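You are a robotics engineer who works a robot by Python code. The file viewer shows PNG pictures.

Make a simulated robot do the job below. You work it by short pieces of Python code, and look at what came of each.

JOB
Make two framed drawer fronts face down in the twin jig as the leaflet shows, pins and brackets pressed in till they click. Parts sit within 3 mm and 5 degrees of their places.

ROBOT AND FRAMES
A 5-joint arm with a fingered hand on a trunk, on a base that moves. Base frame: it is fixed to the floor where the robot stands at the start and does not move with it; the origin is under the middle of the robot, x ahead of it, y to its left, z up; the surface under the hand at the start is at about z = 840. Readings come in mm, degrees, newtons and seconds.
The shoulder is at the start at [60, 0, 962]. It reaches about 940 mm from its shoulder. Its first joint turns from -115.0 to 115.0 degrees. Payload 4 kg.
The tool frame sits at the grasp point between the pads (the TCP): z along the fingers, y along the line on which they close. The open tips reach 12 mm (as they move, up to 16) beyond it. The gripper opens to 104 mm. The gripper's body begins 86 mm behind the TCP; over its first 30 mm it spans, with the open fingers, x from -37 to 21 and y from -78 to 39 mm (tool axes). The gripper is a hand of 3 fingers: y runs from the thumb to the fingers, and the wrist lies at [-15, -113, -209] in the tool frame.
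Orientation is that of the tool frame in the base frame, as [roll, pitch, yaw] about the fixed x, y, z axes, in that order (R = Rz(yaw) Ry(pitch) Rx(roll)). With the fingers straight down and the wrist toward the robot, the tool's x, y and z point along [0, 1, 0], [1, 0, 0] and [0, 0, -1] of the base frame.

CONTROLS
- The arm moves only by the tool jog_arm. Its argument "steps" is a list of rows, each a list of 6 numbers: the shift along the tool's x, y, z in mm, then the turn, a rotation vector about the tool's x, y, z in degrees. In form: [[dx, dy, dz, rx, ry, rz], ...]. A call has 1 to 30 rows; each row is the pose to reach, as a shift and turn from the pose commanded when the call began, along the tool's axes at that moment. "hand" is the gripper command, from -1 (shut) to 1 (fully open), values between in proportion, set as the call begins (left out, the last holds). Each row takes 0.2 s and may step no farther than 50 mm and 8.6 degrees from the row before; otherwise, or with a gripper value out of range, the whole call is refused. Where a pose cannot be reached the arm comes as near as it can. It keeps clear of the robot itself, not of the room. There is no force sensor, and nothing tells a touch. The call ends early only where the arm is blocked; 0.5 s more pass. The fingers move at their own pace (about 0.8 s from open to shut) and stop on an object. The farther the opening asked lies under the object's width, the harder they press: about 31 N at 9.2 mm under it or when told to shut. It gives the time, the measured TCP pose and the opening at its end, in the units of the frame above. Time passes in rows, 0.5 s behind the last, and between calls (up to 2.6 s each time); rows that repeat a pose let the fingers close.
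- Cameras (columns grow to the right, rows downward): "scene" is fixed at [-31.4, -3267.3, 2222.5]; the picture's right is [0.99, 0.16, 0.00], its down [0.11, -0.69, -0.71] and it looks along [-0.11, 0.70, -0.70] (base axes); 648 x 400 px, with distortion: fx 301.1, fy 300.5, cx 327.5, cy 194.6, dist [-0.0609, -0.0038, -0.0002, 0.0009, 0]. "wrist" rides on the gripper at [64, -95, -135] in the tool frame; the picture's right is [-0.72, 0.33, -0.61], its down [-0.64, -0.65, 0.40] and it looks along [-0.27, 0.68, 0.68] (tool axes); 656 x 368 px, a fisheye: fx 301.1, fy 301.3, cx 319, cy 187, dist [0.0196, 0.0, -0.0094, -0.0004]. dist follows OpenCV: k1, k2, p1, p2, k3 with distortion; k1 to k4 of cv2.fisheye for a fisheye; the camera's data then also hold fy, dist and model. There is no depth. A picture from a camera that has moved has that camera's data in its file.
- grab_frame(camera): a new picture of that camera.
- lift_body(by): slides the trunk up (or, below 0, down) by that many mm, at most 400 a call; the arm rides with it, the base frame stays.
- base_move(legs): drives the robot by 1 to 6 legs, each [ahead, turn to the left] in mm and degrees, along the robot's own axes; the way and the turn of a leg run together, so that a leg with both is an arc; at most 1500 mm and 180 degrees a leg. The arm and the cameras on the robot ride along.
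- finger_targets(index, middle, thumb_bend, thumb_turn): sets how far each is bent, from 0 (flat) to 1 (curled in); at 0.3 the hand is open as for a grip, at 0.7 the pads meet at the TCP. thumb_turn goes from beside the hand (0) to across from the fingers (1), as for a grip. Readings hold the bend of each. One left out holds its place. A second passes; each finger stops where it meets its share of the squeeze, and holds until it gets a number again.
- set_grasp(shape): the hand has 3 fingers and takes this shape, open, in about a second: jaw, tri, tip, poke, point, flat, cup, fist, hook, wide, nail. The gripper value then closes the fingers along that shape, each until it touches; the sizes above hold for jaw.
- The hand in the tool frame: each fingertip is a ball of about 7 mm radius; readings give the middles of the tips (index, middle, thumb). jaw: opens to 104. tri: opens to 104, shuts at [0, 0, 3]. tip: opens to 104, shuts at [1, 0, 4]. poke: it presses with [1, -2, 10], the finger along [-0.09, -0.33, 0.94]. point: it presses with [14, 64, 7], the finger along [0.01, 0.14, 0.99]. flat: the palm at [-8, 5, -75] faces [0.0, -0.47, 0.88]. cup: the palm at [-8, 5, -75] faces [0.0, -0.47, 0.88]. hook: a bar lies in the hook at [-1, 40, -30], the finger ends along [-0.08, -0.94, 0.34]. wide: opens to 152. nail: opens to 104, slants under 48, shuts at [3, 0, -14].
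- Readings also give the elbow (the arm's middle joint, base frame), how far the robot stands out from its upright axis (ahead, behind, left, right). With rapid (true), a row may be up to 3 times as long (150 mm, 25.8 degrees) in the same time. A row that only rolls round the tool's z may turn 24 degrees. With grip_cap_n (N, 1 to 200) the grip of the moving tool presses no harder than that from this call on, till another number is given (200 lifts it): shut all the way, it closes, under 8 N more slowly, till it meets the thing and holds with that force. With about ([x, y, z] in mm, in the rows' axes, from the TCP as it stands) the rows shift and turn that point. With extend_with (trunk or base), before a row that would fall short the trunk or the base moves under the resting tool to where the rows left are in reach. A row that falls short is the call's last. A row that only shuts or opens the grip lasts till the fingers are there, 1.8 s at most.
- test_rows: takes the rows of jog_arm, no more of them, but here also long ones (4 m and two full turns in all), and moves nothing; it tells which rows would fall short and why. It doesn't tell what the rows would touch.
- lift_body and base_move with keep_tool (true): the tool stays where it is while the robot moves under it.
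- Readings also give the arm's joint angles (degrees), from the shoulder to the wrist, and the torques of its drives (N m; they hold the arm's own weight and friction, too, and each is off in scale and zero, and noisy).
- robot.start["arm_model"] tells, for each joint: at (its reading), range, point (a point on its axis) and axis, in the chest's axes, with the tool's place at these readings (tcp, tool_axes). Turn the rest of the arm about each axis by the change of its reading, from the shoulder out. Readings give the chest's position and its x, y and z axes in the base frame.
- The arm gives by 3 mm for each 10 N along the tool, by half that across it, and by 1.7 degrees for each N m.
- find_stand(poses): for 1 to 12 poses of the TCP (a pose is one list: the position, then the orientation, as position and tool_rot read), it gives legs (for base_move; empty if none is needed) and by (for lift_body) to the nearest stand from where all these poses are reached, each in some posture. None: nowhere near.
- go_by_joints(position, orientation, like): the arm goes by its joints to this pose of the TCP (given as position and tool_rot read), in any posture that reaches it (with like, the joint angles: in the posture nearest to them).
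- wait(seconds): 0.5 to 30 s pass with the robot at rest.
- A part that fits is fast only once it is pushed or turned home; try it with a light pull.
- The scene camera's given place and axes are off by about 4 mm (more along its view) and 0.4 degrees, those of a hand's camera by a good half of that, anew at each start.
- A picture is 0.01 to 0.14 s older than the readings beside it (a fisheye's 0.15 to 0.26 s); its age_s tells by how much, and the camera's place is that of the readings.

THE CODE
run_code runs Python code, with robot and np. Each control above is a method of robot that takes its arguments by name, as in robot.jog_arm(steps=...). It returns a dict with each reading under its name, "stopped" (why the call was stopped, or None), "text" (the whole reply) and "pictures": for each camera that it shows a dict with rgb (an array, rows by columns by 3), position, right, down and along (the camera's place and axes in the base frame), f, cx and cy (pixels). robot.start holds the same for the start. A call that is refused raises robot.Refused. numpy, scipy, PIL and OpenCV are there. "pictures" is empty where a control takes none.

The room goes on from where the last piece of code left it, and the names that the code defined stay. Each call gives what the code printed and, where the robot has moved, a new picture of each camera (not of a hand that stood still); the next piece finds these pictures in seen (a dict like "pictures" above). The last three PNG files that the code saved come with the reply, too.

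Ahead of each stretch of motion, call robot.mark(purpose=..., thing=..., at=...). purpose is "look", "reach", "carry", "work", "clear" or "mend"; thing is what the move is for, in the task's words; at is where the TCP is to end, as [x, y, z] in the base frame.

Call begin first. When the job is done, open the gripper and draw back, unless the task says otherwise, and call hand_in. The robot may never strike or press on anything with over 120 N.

Request:
begin()

```text
The code runs in /workdir/runs/start0.
clock: 0.0
position: [564.6, 10.3, 1020.2]
tool_rot: [-180.0, 0.4, 89.7]
gripper_width: 103.3
shape: jaw
bend: [0.3, 0.3, 0.3, 0.97]
fingertips: [[6.0, 58.0, 3.1], [-11.8, 59.6, 3.5], [0.7, -58.8, 2.5]]
joint angles: [0.7, 0.7, 0.0, 107.0, 0.0, 35.3, -0.6]
joint torques: [-0.55, -8.65, -0.54, -8.14, 0.13, -0.85, 0.06]
elbow: [99.8, -2.0, 1299.9]
trunk travel left (down, up): [-475.0, 515.0]
robot x, y, heading: [0.4, 0.5, -0.1]
stands out: [640.0, 286.0, 326.0, 326.0]
chest position: [-0.0, -0.6, 962.0]
chest axes: [[1.0, 0.0, 0.0], [0.0, 1.0, -0.0001], [0.0, 0.0001, 1.0]]
at 0 s; pictures: scene, wrist
```

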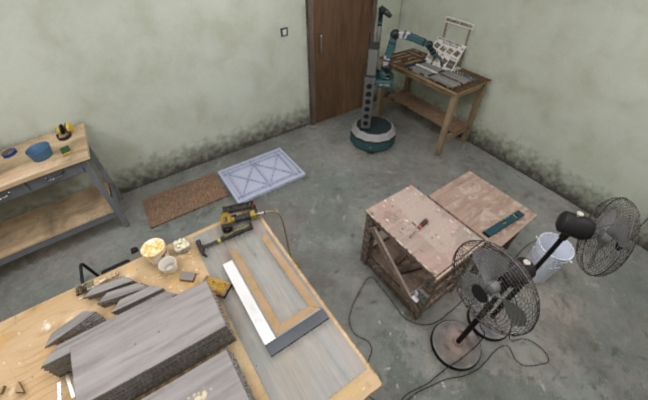

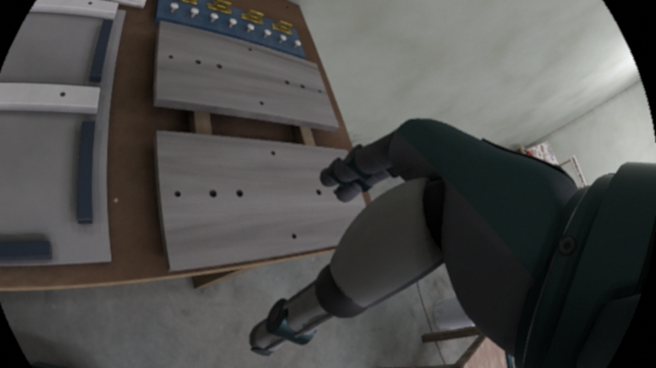

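```python
from PIL import Image
import cv2, json
s=robot.start
for k,v in s.items():
    if k not in('pictures',): print(k, v)
for k,p in s['pictures'].items():
    print(k,{a:b for a,b in p.items() if a!='rgb'})
im=Image.fromarray(s['pictures']['scene']['rgb'])
im.crop((350,0,510,130)).resize((1280,1040),Image.BICUBIC).save('a.png')
Image.fromarray(s['pictures']['wrist']['rgb']).resize((1312,736),Image.BICUBIC).save('b.png')
```

```text
stopped None
text clock: 0.0
position: [564.6, 10.3, 1020.2]
tool_rot: [-180.0, 0.4, 89.7]
gripper_width: 103.3
shape: jaw
bend: [0.3, 0.3, 0.3, 0.97]
fingertips: [[6.0, 58.0, 3.1], [-11.8, 59.6, 3.5], [0.7, -58.8, 2.5]]
joint angles: [0.7, 0.7, 0.0, 107.0, 0.0, 35.3, -0.6]
joint torques: [-0.55, -8.65, -0.54, -8.14, 0.13, -0.85, 0.06]
elbow: [99.8, -2.0, 1299.9]
trunk travel left (down, up): [-475.0, 515.0]
robot x, y, heading: [0.4, 0.5, -0.1]
stands out: [640.0, 286.0, 326.0, 326.0]
chest position: [-0.0, -0.6, 962.0]
chest axes: [[1.0, 0.0, 0.0], [0.0, 1.0, -0.0001], [0.0, 0.0001, 1.0]]
clock 0.0
position [564.6, 10.3, 1020.2]
tool_rot [-180.0, 0.4, 89.7]
gripper_width 103.3
shape jaw
bend [0.3, 0.3, 0.3, 0.97]
fingertips [[6.0, 58.0, 3.1], [-11.8, 59.6, 3.5], [0.7, -58.8, 2.5]]
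joint angles [0.7, 0.7, 0.0, 107.0, 0.0, 35.3, -0.6]
joint torques [-0.55, -8.65, -0.54, -8.14, 0.13, -0.85, 0.06]
elbow [99.8, -2.0, 1299.9]
trunk travel left (down, up) [-475.0, 515.0]
robot x, y, heading [0.4, 0.5, -0.1]
stands out [640.0, 286.0, 326.0, 326.0]
chest position [-0.0, -0.6, 962.0]
chest axes [[1.0, 0.0, 0.0], [0.0, 1.0, -0.0001], [0.0, 0.0001, 1.0]]
arm_model {'at': [0.74, 0.71, 0.0, 106.97, 0.0, 35.32, -0.61], 'range': [[-112.0, 112.0], [-18.0, 155.0], [0.0, 0.0], [2.0, 147.0], [0.0, 0.0], [-115.0, 115.0], [-172.0, 172.0]], 'point': [[60.0, -0.1, -99.9], [60.0, -0.1, 0.1], [61.2, -0.1, 101.9], [101.6, -0.6, 338.9], [221.0, -2.2, 340.1], [450.8, -5.1, 266.8], [492.9, -5.7, 210.9]], 'axis': [[0.0, 0.0001, -1.0], [0.0129, 0.9999, 0.0001], [0.0, 0.0, 0.0], [0.0129, 0.9999, 0.0001], [0.0, 0.0, 0.0], [0.0129, 0.9999, 0.0001], [0.6018, -0.0077, -0.7986]], 'slides': [False, False, False, False, False, False, False], 'tcp': [564.3, 8.1, 57.5], 'tool_axes': [[0.0044, 1.0, -0.0063], [1.0, -0.0044, 0.0], [-0.0001, -0.0063, -1.0]]}
scene {'position': array([  -31.4, -3267.3,  2222.5]), 'right': array([0.987 , 0.1609, 0.    ]), 'down': array([ 0.1132, -0.6946, -0.7104]), 'along': array([-0.1143,  0.7012, -0.7038]), 'f': 301.1, 'cx': 327.5, 'cy': 194.6, 'fy': 300.5, 'dist': array([-0.0609, -0.0038, -0.0002,  0.0009,  0.    ]), 'model': 'radial', 'age_s': 0.097}
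wrist {'position': array([ 469.5,   73.6, 1155.8]), 'right': array([ 0.3241, -0.716 ,  0.6182]), 'down': array([-0.6553, -0.6412, -0.3991]), 'along': array([ 0.6823, -0.2758, -0.6771]), 'f': 301.1, 'cx': 319.0, 'cy': 187.0, 'fy': 301.3, 'dist': array([ 0.0196,  0.    , -0.0094, -0.0004]), 'model': 'fisheye', 'age_s': 0.217}
at 0 s; pictures: a.png, b.png
```

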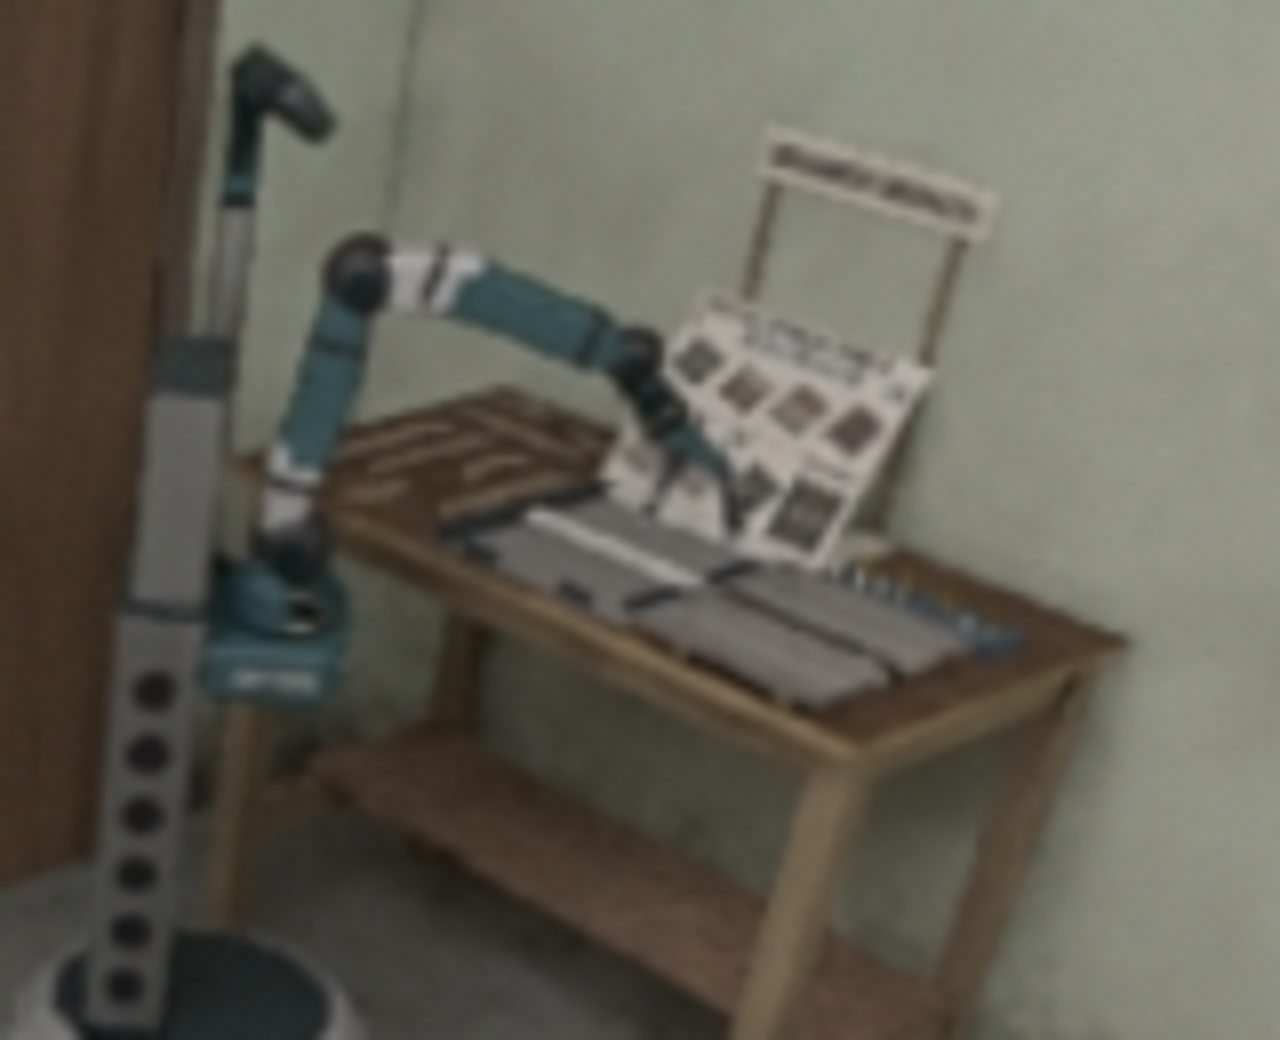

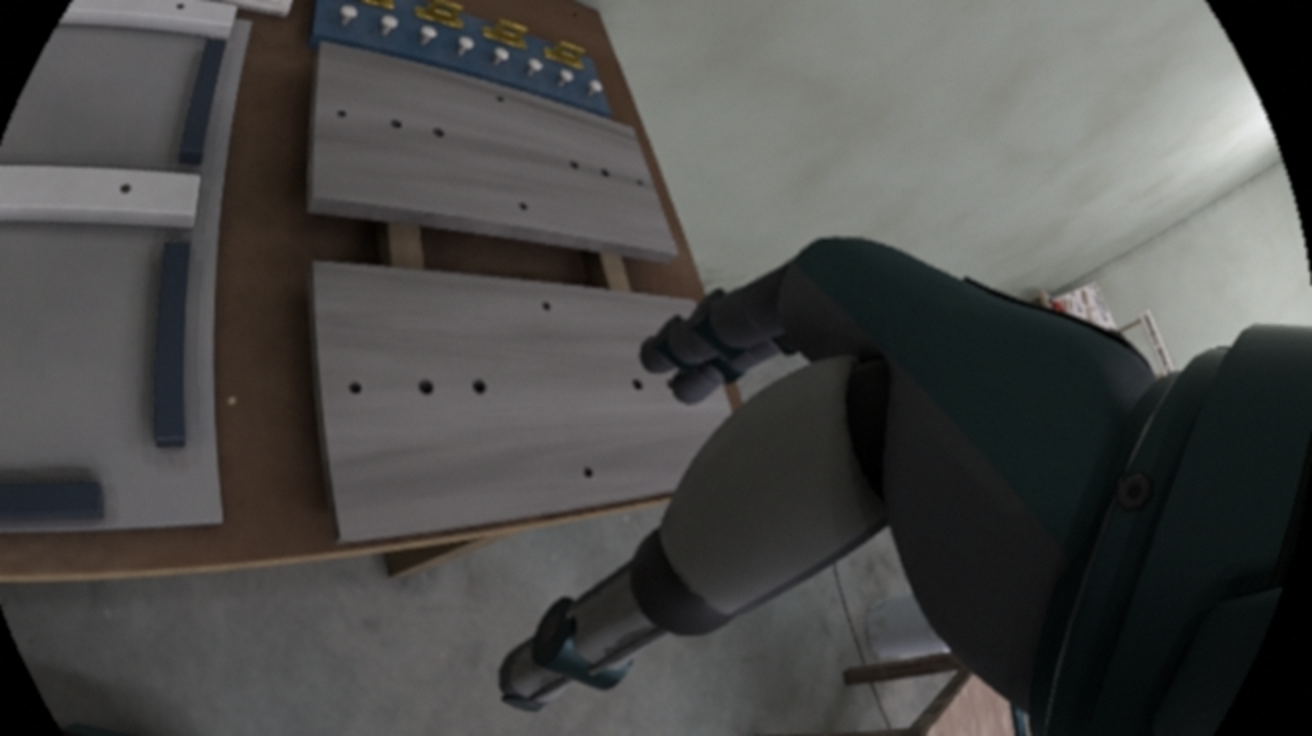

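```python
from scipy.spatial.transform import Rotation as Rot
from scipy.optimize import least_squares
from PIL import ImageDraw
np.set_printoptions(precision=2,suppress=True,linewidth=150)
def Rof(rpy): return Rot.from_euler('xyz',rpy,degrees=True).as_matrix()
def rpyof(R): return Rot.from_matrix(R).as_euler('xyz',degrees=True)
def camR(p): return np.array([p['right'],p['down'],p['along']],float)
def proj(p,P):
    P=np.asarray(P,float); sh=P.shape[:-1]; P=P.reshape(-1,3)
    c=(P-np.array(p['position']))@camR(p).T
    d=p['dist']
    if p['model']=='fisheye':
        r=np.hypot(c[:,0],c[:,1]); th=np.arctan2(r,c[:,2])
        thd=th*(1+d[0]*th**2+d[1]*th**4+d[2]*th**6+d[3]*th**8)
        s=thd/np.maximum(r,1e-9)
        u=p['f']*c[:,0]*s+p['cx']; v=p['fy']*c[:,1]*s+p['cy']
        bad=th>1.35
    else:
        x=c[:,0]/c[:,2]; y=c[:,1]/c[:,2]; r2=x*x+y*y
        k=1+d[0]*r2+d[1]*r2*r2+d[4]*r2**3
        xd=x*k+2*d[2]*x*y+d[3]*(r2+2*x*x); yd=y*k+d[2]*(r2+2*y*y)+2*d[3]*x*y
        u=p['f']*xd+p['cx']; v=p['fy']*yd+p['cy']; bad=c[:,2]<=0
    u[bad]=-1e4; v[bad]=-1e4
    return np.stack([u,v],-1).reshape(sh+(2,))
def ray(p,uv):
    uv=np.asarray(uv,float).reshape(-1,2); d=p['dist']
    x=(uv[:,0]-p['cx'])/p['f']; y=(uv[:,1]-p['cy'])/p['fy']
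    if p['model']=='fisheye':
        thd=np.hypot(x,y); th=thd.copy()
        for i in range(30): th=thd/(1+d[0]*th**2+d[1]*th**4+d[2]*th**6+d[3]*th**8)
        s=np.sin(th)/np.maximum(thd,1e-9); c=np.stack([x*s,y*s,np.cos(th)],-1)
    else:
        K=np.array([[p['f'],0,p['cx']],[0,p['fy'],p['cy']],[0,0,1]])
        xy=cv2.undistortPoints(uv.reshape(-1,1,2),K,np.array(d)).reshape(-1,2)
        c=np.c_[xy,np.ones(len(xy))]; c/=np.linalg.norm(c,axis=1)[:,None]
    return c@camR(p)
def onz(p,uv,z):
    r=ray(p,uv); o=np.array(p['position'],float)
    return o+r*((z-o[2])/r[:,2])[:,None]
def topview(p,z,x0,x1,y0,y1,sc=1.5,grid=50,gain=1.0):
    # image up = +x, image left = +y
    H=int((x1-x0)*sc); W=int((y1-y0)*sc)
    X=x1-(np.arange(H)+.5)/sc; Y=y1-(np.arange(W)+.5)/sc
    P=np.stack(np.broadcast_arrays(X[:,None],Y[None,:],np.full((1,1),z)),-1)
    uv=proj(p,P).astype(np.float32)
    im=cv2.remap(np.ascontiguousarray(p['rgb']),uv[...,0],uv[...,1],cv2.INTER_CUBIC)
    im=Image.fromarray(np.clip(im*gain,0,255).astype(np.uint8)); d=ImageDraw.Draw(im)
    if grid:
        for x in np.arange(np.ceil(x0/grid)*grid,x1,grid):
            r=(x1-x)*sc; d.line([(0,r),(8,r)],fill=(255,255,0)); d.text((10,r-5),str(int(x)),fill=(255,255,0))
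            for y in np.arange(np.ceil(y0/grid)*grid,y1,grid):
                c=(y1-y)*sc; d.line([(c-2,r),(c+2,r)],fill=(0,255,0)); d.line([(c,r-2),(c,r+2)],fill=(0,255,0))
        for y in np.arange(np.ceil(y0/grid)*grid,y1,grid):
            c=(y1-y)*sc; d.line([(c,0),(c,8)],fill=(255,255,0)); d.text((c-10,10),str(int(y)),fill=(255,255,0))
    return im
S0=s['pictures']['scene']; W0=s['pictures']['wrist']
topview(S0,840,300,1300,-800,900,0.8,100,1.5).save('a.png')
topview(W0,860,300,1200,-600,400,1.2,50,1.5).save('b.png')
```

```text
at 0 s; pictures: a.png, b.png
```

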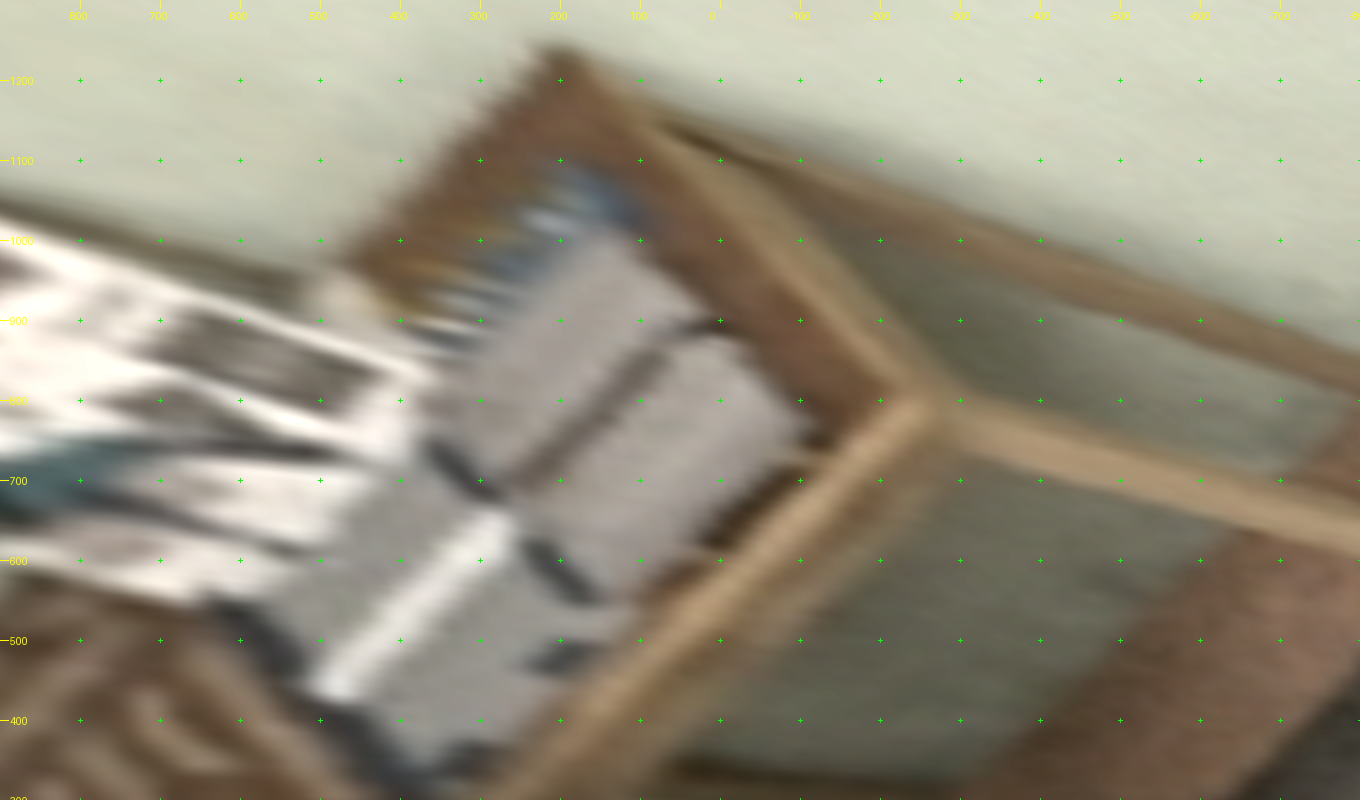

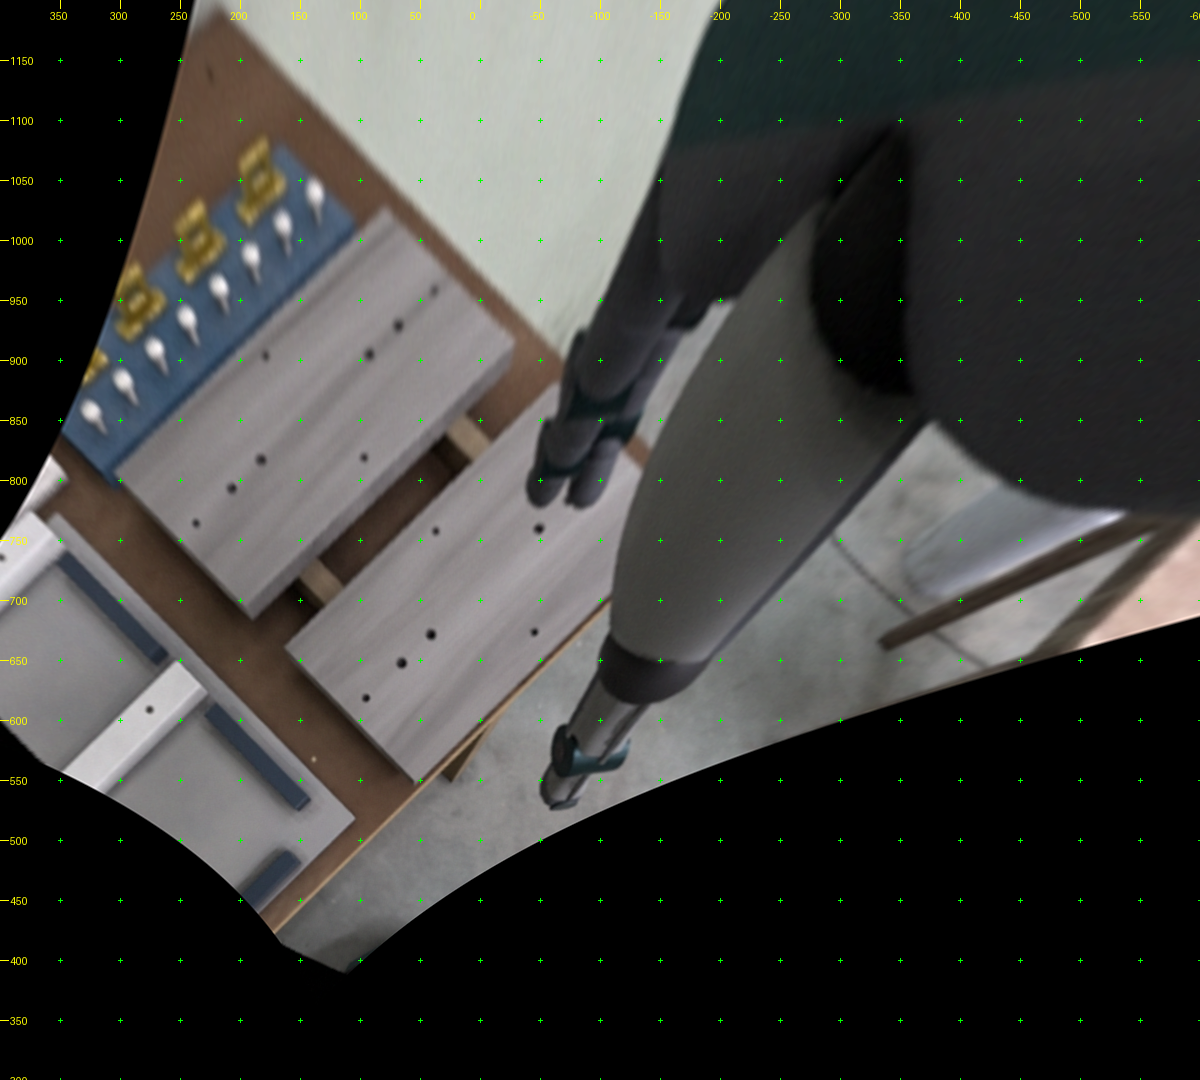

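```python
fr=[robot.grab_frame(camera='scene')['pictures']['scene'] for i in range(8)]
Sav=dict(fr[0]); Sav['rgb']=np.mean([f['rgb'].astype(float) for f in fr],0).astype(np.uint8)
topview(Sav,840,-400,1400,-500,1500,0.6,100,1.5).save('a.png')
topview(Sav,0,-1200,1600,-1400,1600,0.4,200,1.5).save('b.png')
Image.fromarray(Sav['rgb']).crop((380,10,500,110)).resize((1320,1100),Image.LANCZOS).save('c.png')
```

```text
at 0 s; pictures: a.png, b.png, c.png
```

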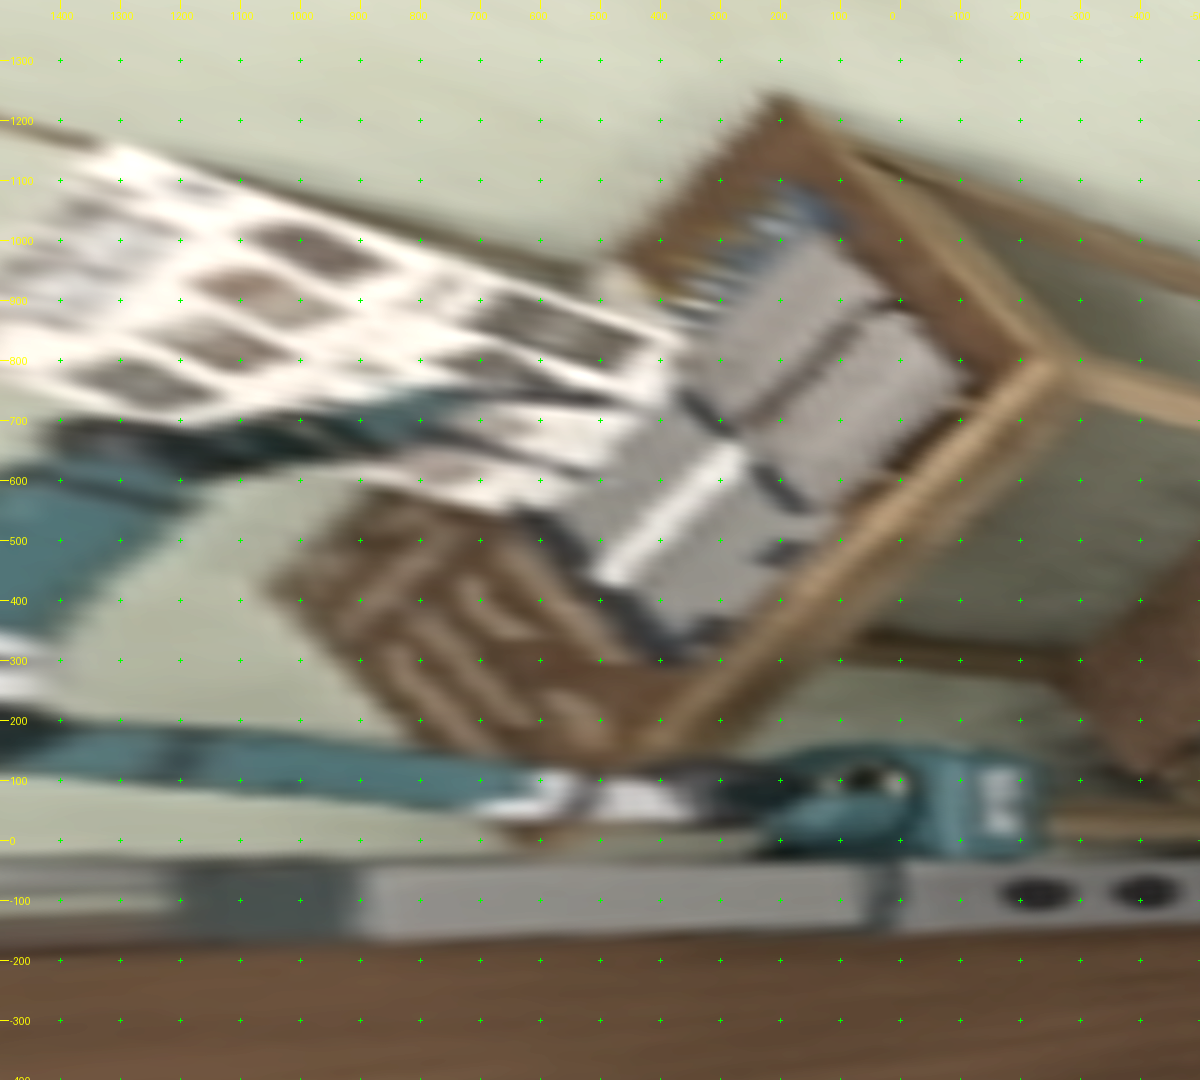

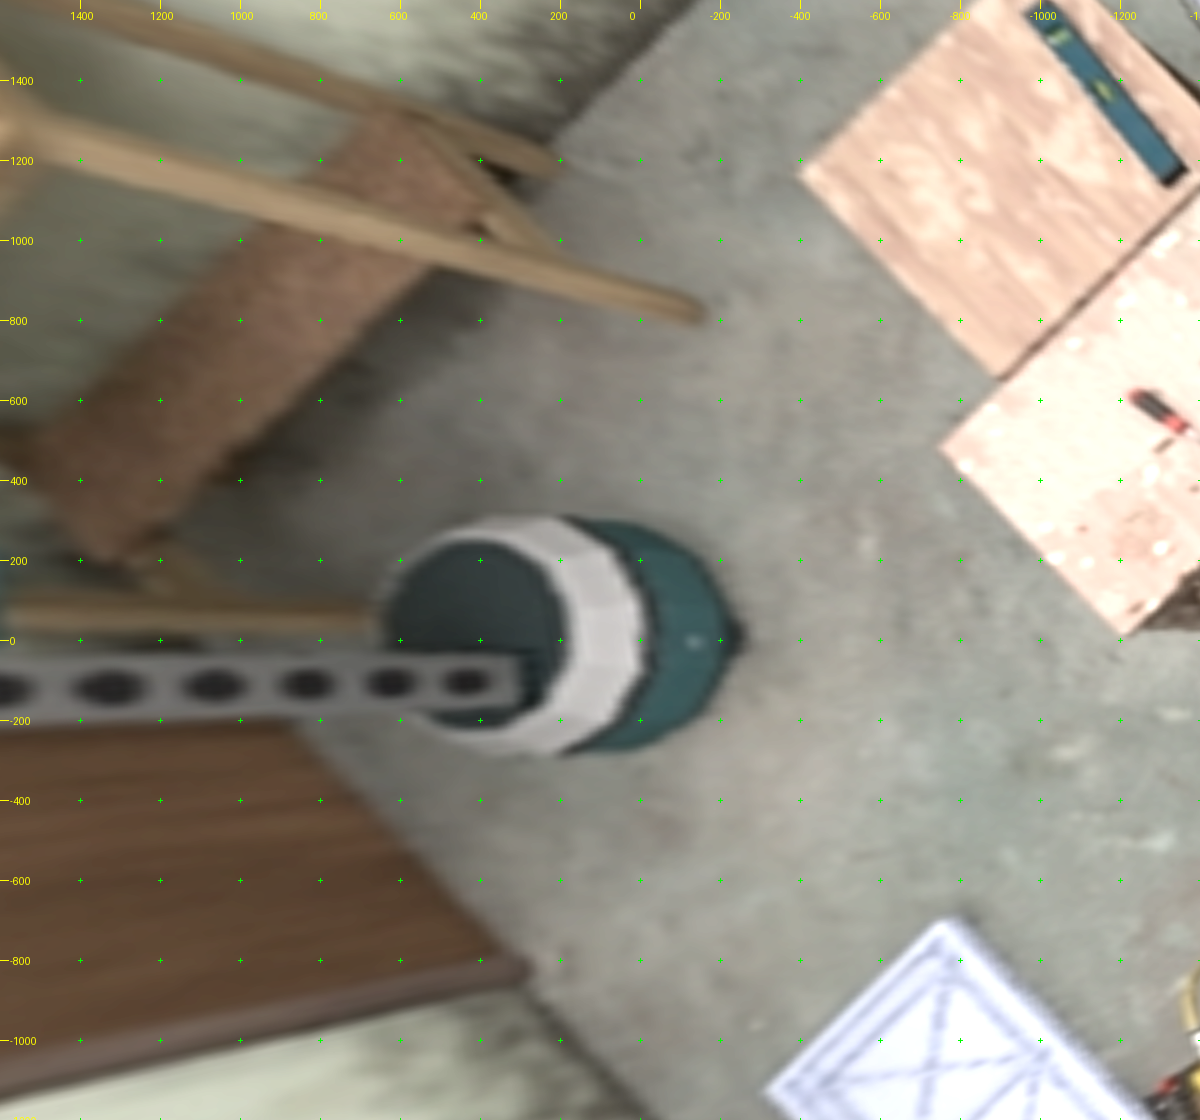

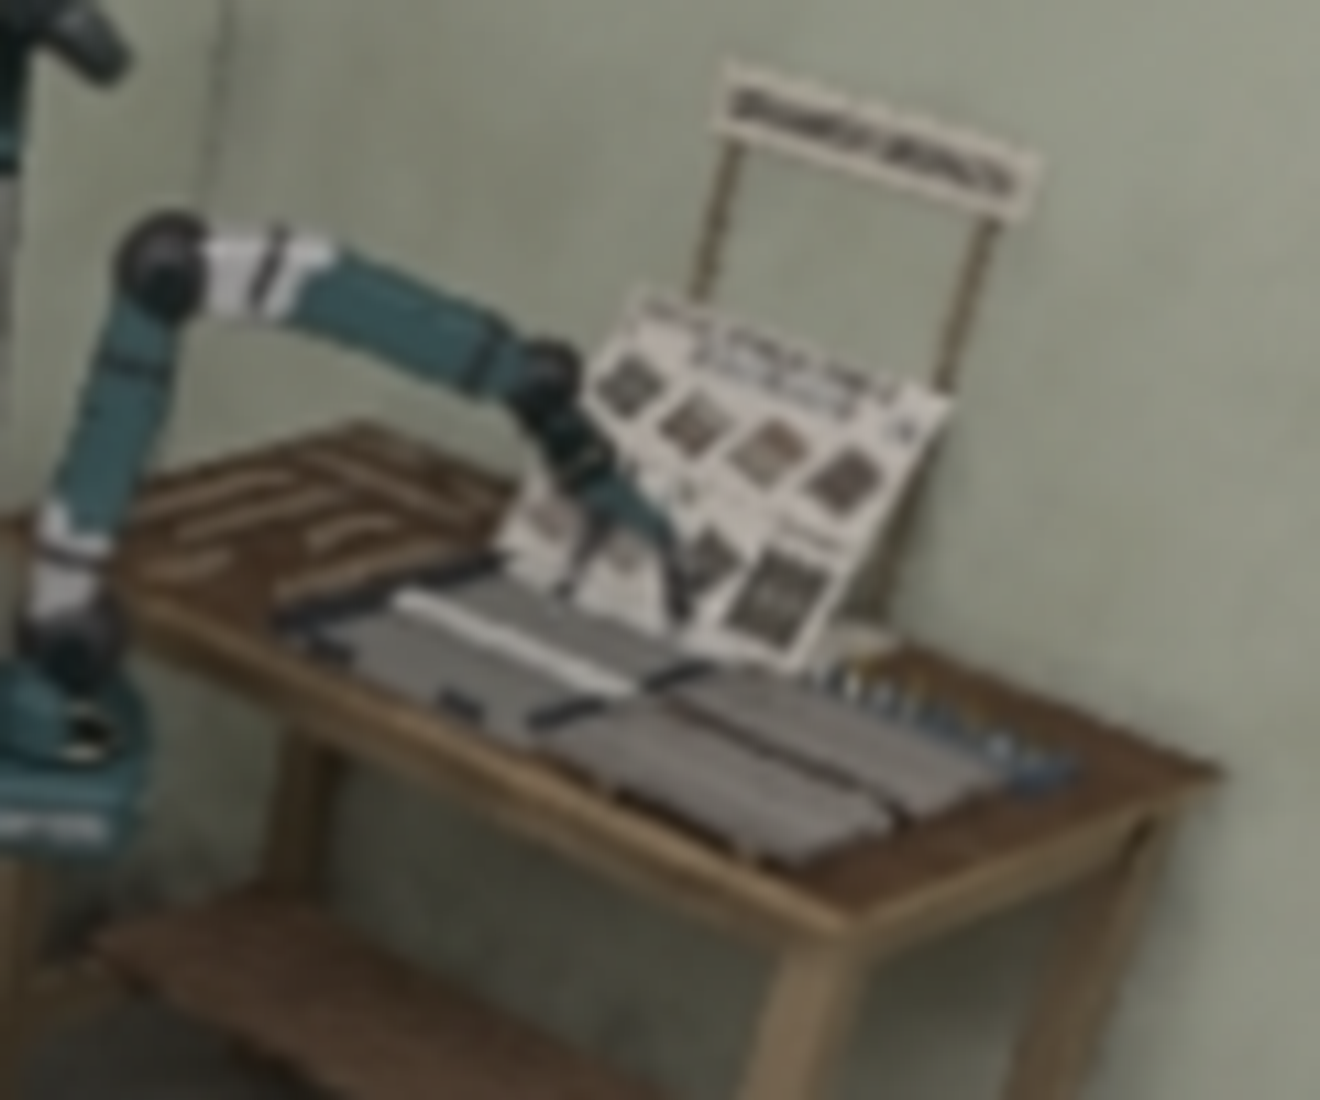

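```python
AM=s['arm_model']; JI=[0,1,3,5,6]
Q0=np.array(AM['at'])[JI]; PT=np.array(AM['point'])[JI]; AX=np.array(AM['axis'])[JI]; AX/=np.linalg.norm(AX,axis=1)[:,None]
RNG=np.array(AM['range'])[JI]
def orth(R):
    U,_,V=np.linalg.svd(R); return U@V
T0R=orth(np.array(AM['tool_axes']).T); T0p=np.array(AM['tcp'])
def Rz(a): return Rot.from_euler('z',a,degrees=True).as_matrix()
def Ry(a): return Rot.from_euler('y',a,degrees=True).as_matrix()
def Rx(a): return Rot.from_euler('x',a,degrees=True).as_matrix()
def fk_c(q):
    p=T0p.copy(); R=T0R.copy()
    for i in range(4,-1,-1):
        Ri=Rot.from_rotvec(AX[i]*np.radians(q[i]-Q0[i])).as_matrix()
        p=PT[i]+Ri@(p-PT[i]); R=Ri@R
    return p,R
class St: pass
ST=St(); LOG=[]; PICS=[]
def upd(r):
    ST.r=r; ST.p=np.array(r['position'],float); ST.R=Rof(r['tool_rot']); ST.q=np.array(r['joint angles'])[JI]
    ST.cp=np.array(r['chest position'],float); ST.cR=orth(np.array(r['chest axes']).T); ST.base=np.array(r['robot x, y, heading'])
    ST.w=r['gripper_width']; ST.tips=np.array(r['fingertips']); ST.tau=np.array(r['joint torques'])[JI]
    LOG.append({k:v for k,v in r.items() if k not in('pictures','text')})
    return r
upd(s)
def fk(q,cp=None,cR=None):
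    cp=ST.cp if cp is None else cp; cR=ST.cR if cR is None else cR
    p,R=fk_c(q); return cp+cR@p,cR@R
# camera in tool frame
CP=ST.R.T@(np.array(W0['position'])-ST.p); CR=orth(camR(W0)@ST.R)
print(CP,CR)
def camat(p,R):
    c={k:W0[k] for k in('f','fy','cx','cy','dist','model')}; M=CR@R.T
    c.update(position=p+R@CP,right=M[0],down=M[1],along=M[2]); return c
TH=44.0; RT=Rz(TH)
def B(P): return np.asarray(P,float)@RT.T     # table -> base
def Tb(P): return np.asarray(P,float)@RT      # base -> table
# leaflet corners from the scene picture
def sc(u,v): return [380+u/11-.5,10+v/11-.5]
for nm,uv in [('BL',sc(470,575)),('BR',sc(795,672))]: print(nm,Tb(onz(Sav,uv,845)))
for nm,uv in [('TL',sc(640,290)),('TR',sc(950,402))]:
    for z in (1050,1100,1150): print(nm,z,Tb(onz(Sav,uv,z)))
for nm,uv in [('c1',sc(850,918)),('c2',sc(1222,770)),('c3',sc(365,425))]: print(nm,Tb(onz(Sav,uv,840)))
```

```text
[  61.85  -95.43 -136.04] [[-0.72  0.33 -0.61]
 [-0.64 -0.65  0.4 ]
 [-0.27  0.68  0.68]]
BL [[751.4   44.95 845.  ]]
BR [[ 842.6  -327.16  845.  ]]
TL 1050 [[1135.35  188.19 1050.  ]]
TL 1100 [[ 989.18   80.87 1100.  ]]
TL 1150 [[ 843.02  -26.45 1150.  ]]
TR 1050 [[1127.26 -242.17 1050.  ]]
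TR 1100 [[ 981.43 -331.14 1100.  ]]
TR 1150 [[ 835.61 -420.11 1150.  ]]
c1 [[ 424.75 -720.49  840.  ]]
c2 [[1035.65 -716.48  840.  ]]
c3 [[1024.86  459.42  840.  ]]
at 0 s; pictures: none, as the robot has not moved
```

```python
mask=np.ones((368,656),np.uint8)
poly=np.array([(490,720),(530,600),(620,540),(660,490),(630,350),(710,280),(810,230),(890,235),(1110,280),(1312,300),(1312,736),(490,736)])//2
cv2.fillPoly(mask,[poly.astype(np.int32)],0)
yy,xx=np.mgrid[:368,:656]; mask[np.hypot(xx-319,yy-187)>322]=0
mask[0]=mask[-1]=0; mask[:,0]=mask[:,-1]=0
DT=cv2.distanceTransform(mask,cv2.DIST_L2,5)-cv2.distanceTransform(1-mask,cv2.DIST_L2,5)
def margin(c,P):
    uv=proj(c,P); u=np.clip(uv[:,0],0,655); v=np.clip(uv[:,1],0,367)
    return DT[v.astype(int),u.astype(int)]-np.hypot(u-uv[:,0],v-uv[:,1])
leaf=B([[840,95,850],[840,-330,850],[985,90,1105],[985,-335,1105],[912,-120,980]])
from scipy.optimize import differential_evolution
def cost(q):
    p,R=fk(q); c=camat(p,R); m=margin(c,leaf); t=Tb(p)
    d=np.linalg.norm(leaf-c['position'],axis=1)
    return d.mean()+8*np.maximum(0,12-m).sum()+3*max(0,980-p[2])+3*max(0,t[0]-720)+0.5*np.abs(q-ST.q)[1:].sum()
res=differential_evolution(cost,[(-80,10),(-15,60),(20,140),(-60,100),(-90,90)],seed=1,maxiter=80,tol=1e-3)
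q=res.x; p,R=fk(q); c=camat(p,R); print(q,res.fun,Tb(p),rpyof(R),Tb(c['position']),proj(c,leaf),np.linalg.norm(leaf-c['position'],axis=1))
print(proj(c,B([[440,30,850],[440,-300,850],[800,30,850],[800,-300,850]])))
```

```text
[-29.66  17.28  79.91  32.25  23.13] 499.22048106286354 [ 686.97 -178.28 1097.69] [168.8  -17.66 104.48] [ 594.38  -98.19 1225.96] [[ 37.74 232.52]
 [307.95 254.99]
 [ 63.79  12.18]
 [354.51  78.09]
 [189.98 145.72]] [488.87 505.38 450.14 472.54 402.31]
[[-10000.   -10000.  ]
 [   367.74    508.84]
 [    71.35    263.27]
 [   296.95    276.23]]
at 0 s; pictures: none, as the robot has not moved
```

```python
def ik(p,R,q0=None,cp=None,cR=None,wr=200.):
    q0=ST.q if q0 is None else q0
    def f(q):
        pp,RR=fk(q,cp,cR); return np.r_[(pp-p)*10,Rot.from_matrix(RR@R.T).as_rotvec()*wr]
    r=least_squares(f,np.clip(q0,RNG[:,0]+.01,RNG[:,1]-.01),bounds=(RNG[:,0],RNG[:,1]))
    pp,RR=fk(r.x,cp,cR)
    return r.x,np.linalg.norm(pp-p),np.degrees(Rot.from_matrix(RR@R.T).as_rotvec())
def rel(p0,R0,p,R): return list(np.r_[R0.T@(p-p0),np.degrees(Rot.from_matrix(R0.T@R).as_rotvec())])
def show(r):
    print('t',r['clock'],'stop',r['stopped'],'T',Tb(ST.p),'rpy',r['tool_rot'],'w',ST.w,'q',ST.q,'tau',ST.tau,'base',ST.base,'cz',ST.cp[2])
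def keep(r):
    if r.get('pictures') and 'wrist' in r['pictures']:
        c=dict(r['pictures']['wrist']); c['tp']=ST.p.copy(); c['tR']=ST.R.copy(); PICS.append(c)
def snap(n=4):
    fs=[robot.grab_frame(camera='wrist')['pictures']['wrist'] for i in range(n)]
    c=dict(fs[-1]); c['rgb']=np.mean([f['rgb'].astype(float) for f in fs],0).round().astype(np.uint8)
    c['tp']=ST.p.copy(); c['tR']=ST.R.copy(); c['q']=ST.q.copy(); c['base']=ST.base.copy(); c['tips']=ST.tips.copy(); PICS.append(c); print('pic',len(PICS)-1); return c
def goq(q1,n=None,hand=None,**kw):
    q0=ST.q.copy(); p0,R0=fk(q0); p1,R1=fk(q1)
    if n is None:
        n=int(np.ceil(1.6*max(np.linalg.norm(p1-p0)/45,np.degrees(Rot.from_matrix(R0.T@R1).magnitude())/8)))
    rows=[]
    for i in range(1,n+1):
        t=i/n; t=t*t*(3-2*t); rows.append(rel(p0,R0,*fk(q0+(q1-q0)*t)))
    if hand is not None: kw['hand']=hand
    r=upd(robot.jog_arm(steps=rows,**kw)); show(r); return r
def planeview(p,o,ex,ey,W,H,sc=2,gain=1.0):
    X=(np.arange(int(W*sc))+.5)/sc; Y=(np.arange(int(H*sc))+.5)/sc
    P=o+X[None,:,None]*ex+Y[:,None,None]*ey
    uv=proj(p,P).astype(np.float32)
    im=cv2.remap(np.ascontiguousarray(p['rgb']),uv[...,0],uv[...,1],cv2.INTER_LANCZOS4)
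    return Image.fromarray(np.clip(im*gain,0,255).astype(np.uint8))
W0['tp']=ST.p.copy(); W0['tR']=ST.R.copy(); PICS.append(W0)
ql=np.array([-29.7,17.3,79.9,32.3,23.1])
robot.mark(purpose='look',thing='leaflet',at=[float(x) for x in fk(ql)[0]])
r=goq(ql); print(r['text'])
c=snap(6)
Image.fromarray(c['rgb']).resize((1312,736),Image.LANCZOS).save('a.png')
ey=B([-145,0,-255.]); ey/=np.linalg.norm(ey)
planeview(c,B([1000,130,1131.]),B([0,-1,0]),ey,500,360,2.8,1.2).save('b.png')
```

```text
t 3.1 stop None T [ 686.98 -177.68 1096.1 ] rpy [168.6, -17.6, 104.5] w 103.3 q [-29.7  17.2  80.1  32.1  23.1] tau [ -0.97 -13.57  -8.98  -0.98   0.11] base [ 0.4  0.5 -0.1] cz 962.0
clock: 3.1
position: [617.6, 349.4, 1096.1]
tool_rot: [168.6, -17.6, 104.5]
gripper_width: 103.3
shape: jaw
bend: [0.3, 0.3, 0.3, 0.97]
fingertips: [[6.0, 58.0, 3.1], [-11.8, 59.6, 3.5], [0.7, -58.8, 2.5]]
joint angles: [-29.7, 17.2, 0.0, 80.1, 0.0, 32.1, 23.1]
joint torques: [-0.97, -13.57, -0.57, -8.98, 0.1, -0.98, 0.11]
elbow: [181.0, 67.0, 1278.1]
joints allow a turn about the tool's z of: [0.0, 0.0]
trunk travel left (down, up): [-475.0, 515.0]
robot x, y, heading: [0.4, 0.5, -0.1]
stands out: [693.0, 286.0, 377.0, 326.0]
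chest position: [0.1, -0.5, 962.0]
chest axes: [[1.0, 0.0, -0.0002], [0.0, 1.0, -0.0002], [0.0002, 0.0002, 1.0]]
pic 1
at 3 s; pictures: scene, wrist, a.png, b.png
```

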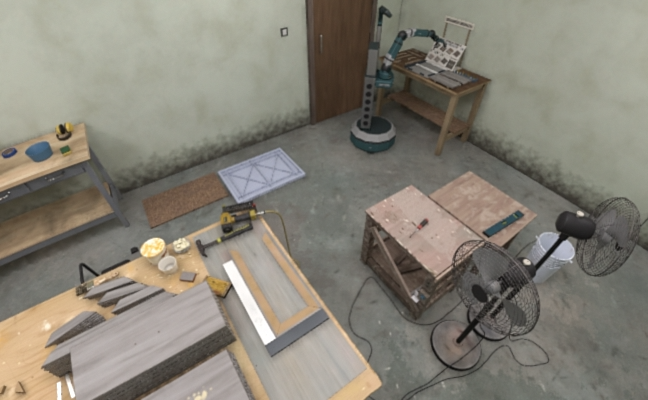

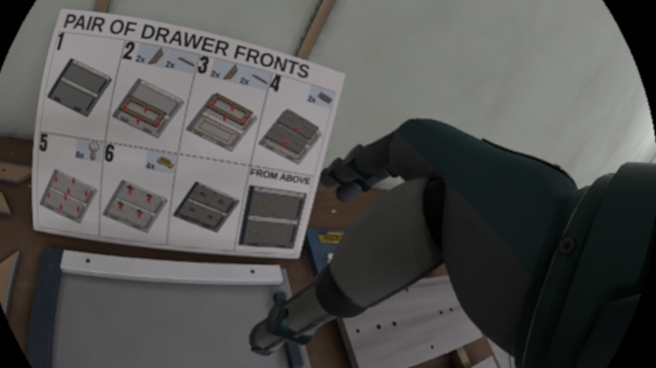

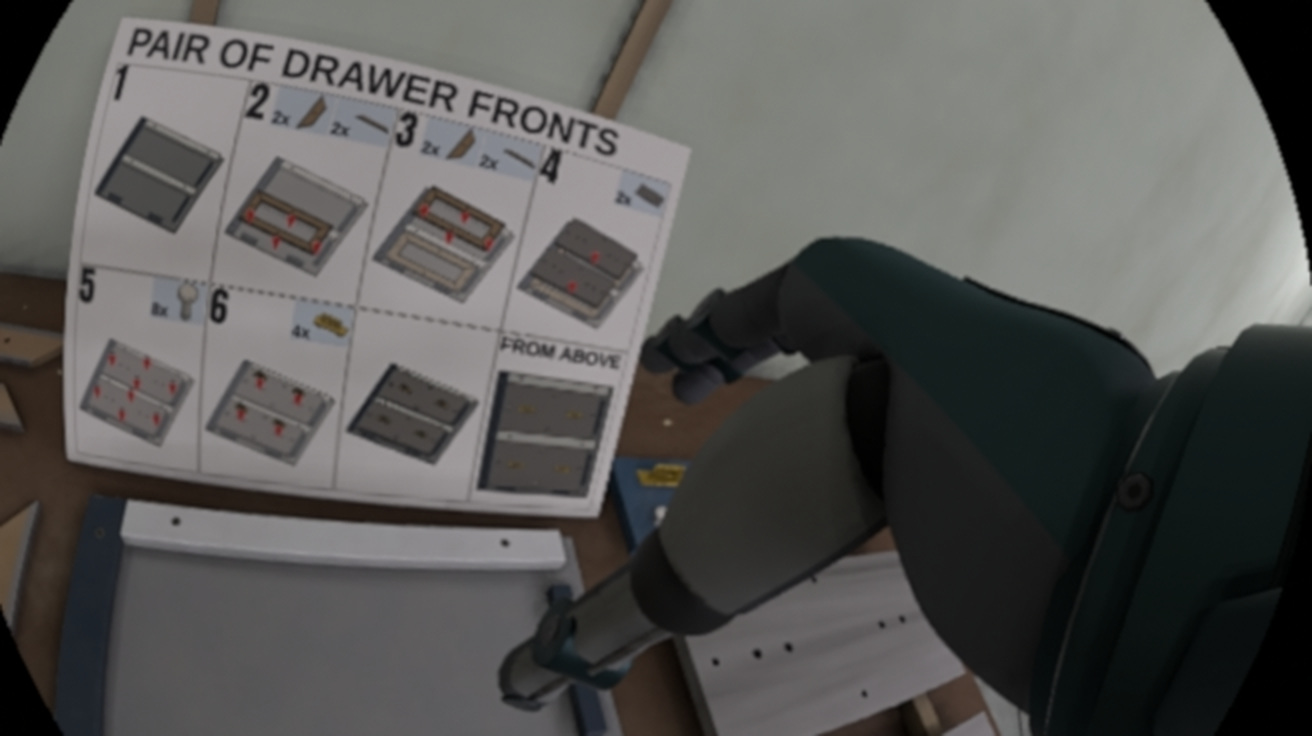

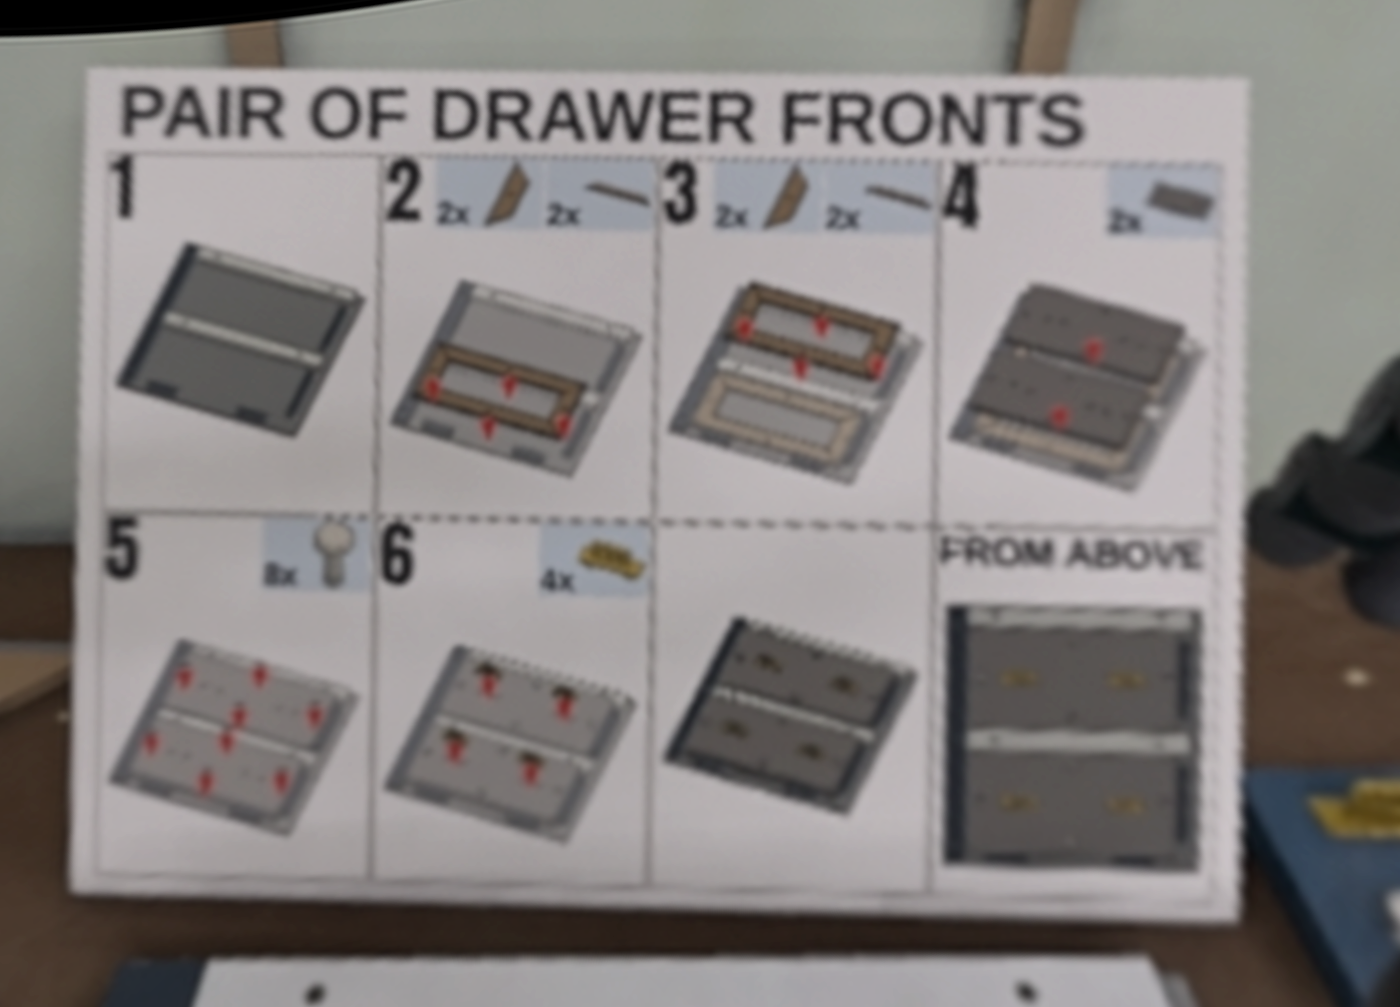

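```python
c=snap(24); L1=c
def sharp(c,s=1.0,a=1.2):
    d=dict(c); f=c['rgb'].astype(np.float32); d['rgb']=np.clip(f+a*(f-cv2.GaussianBlur(f,(0,0),s)),0,255).astype(np.uint8); return d
cs=sharp(c)
o=B([1000,130,1131.]); ex=B([0,-1,0])
planeview(cs,o+ex*130+ey*50,ex,ey,310,135,4.6,1.3).save('a.png')
planeview(cs,o+ex*130+ey*180,ex,ey,310,135,4.6,1.3).save('b.png')
def tview(p,z,u0,u1,v0,v1,sc=1.5,grid=50,gain=1.4):
    q=dict(p)
    for k in('position','right','down','along'): q[k]=Tb(p[k])
    return topview(q,z,u0,u1,v0,v1,sc,grid,gain)
tview(c,850,550,1050,-600,250,1.6).save('c.png')
```

```text
pic 2
at 3 s; pictures: a.png, b.png, c.png
```

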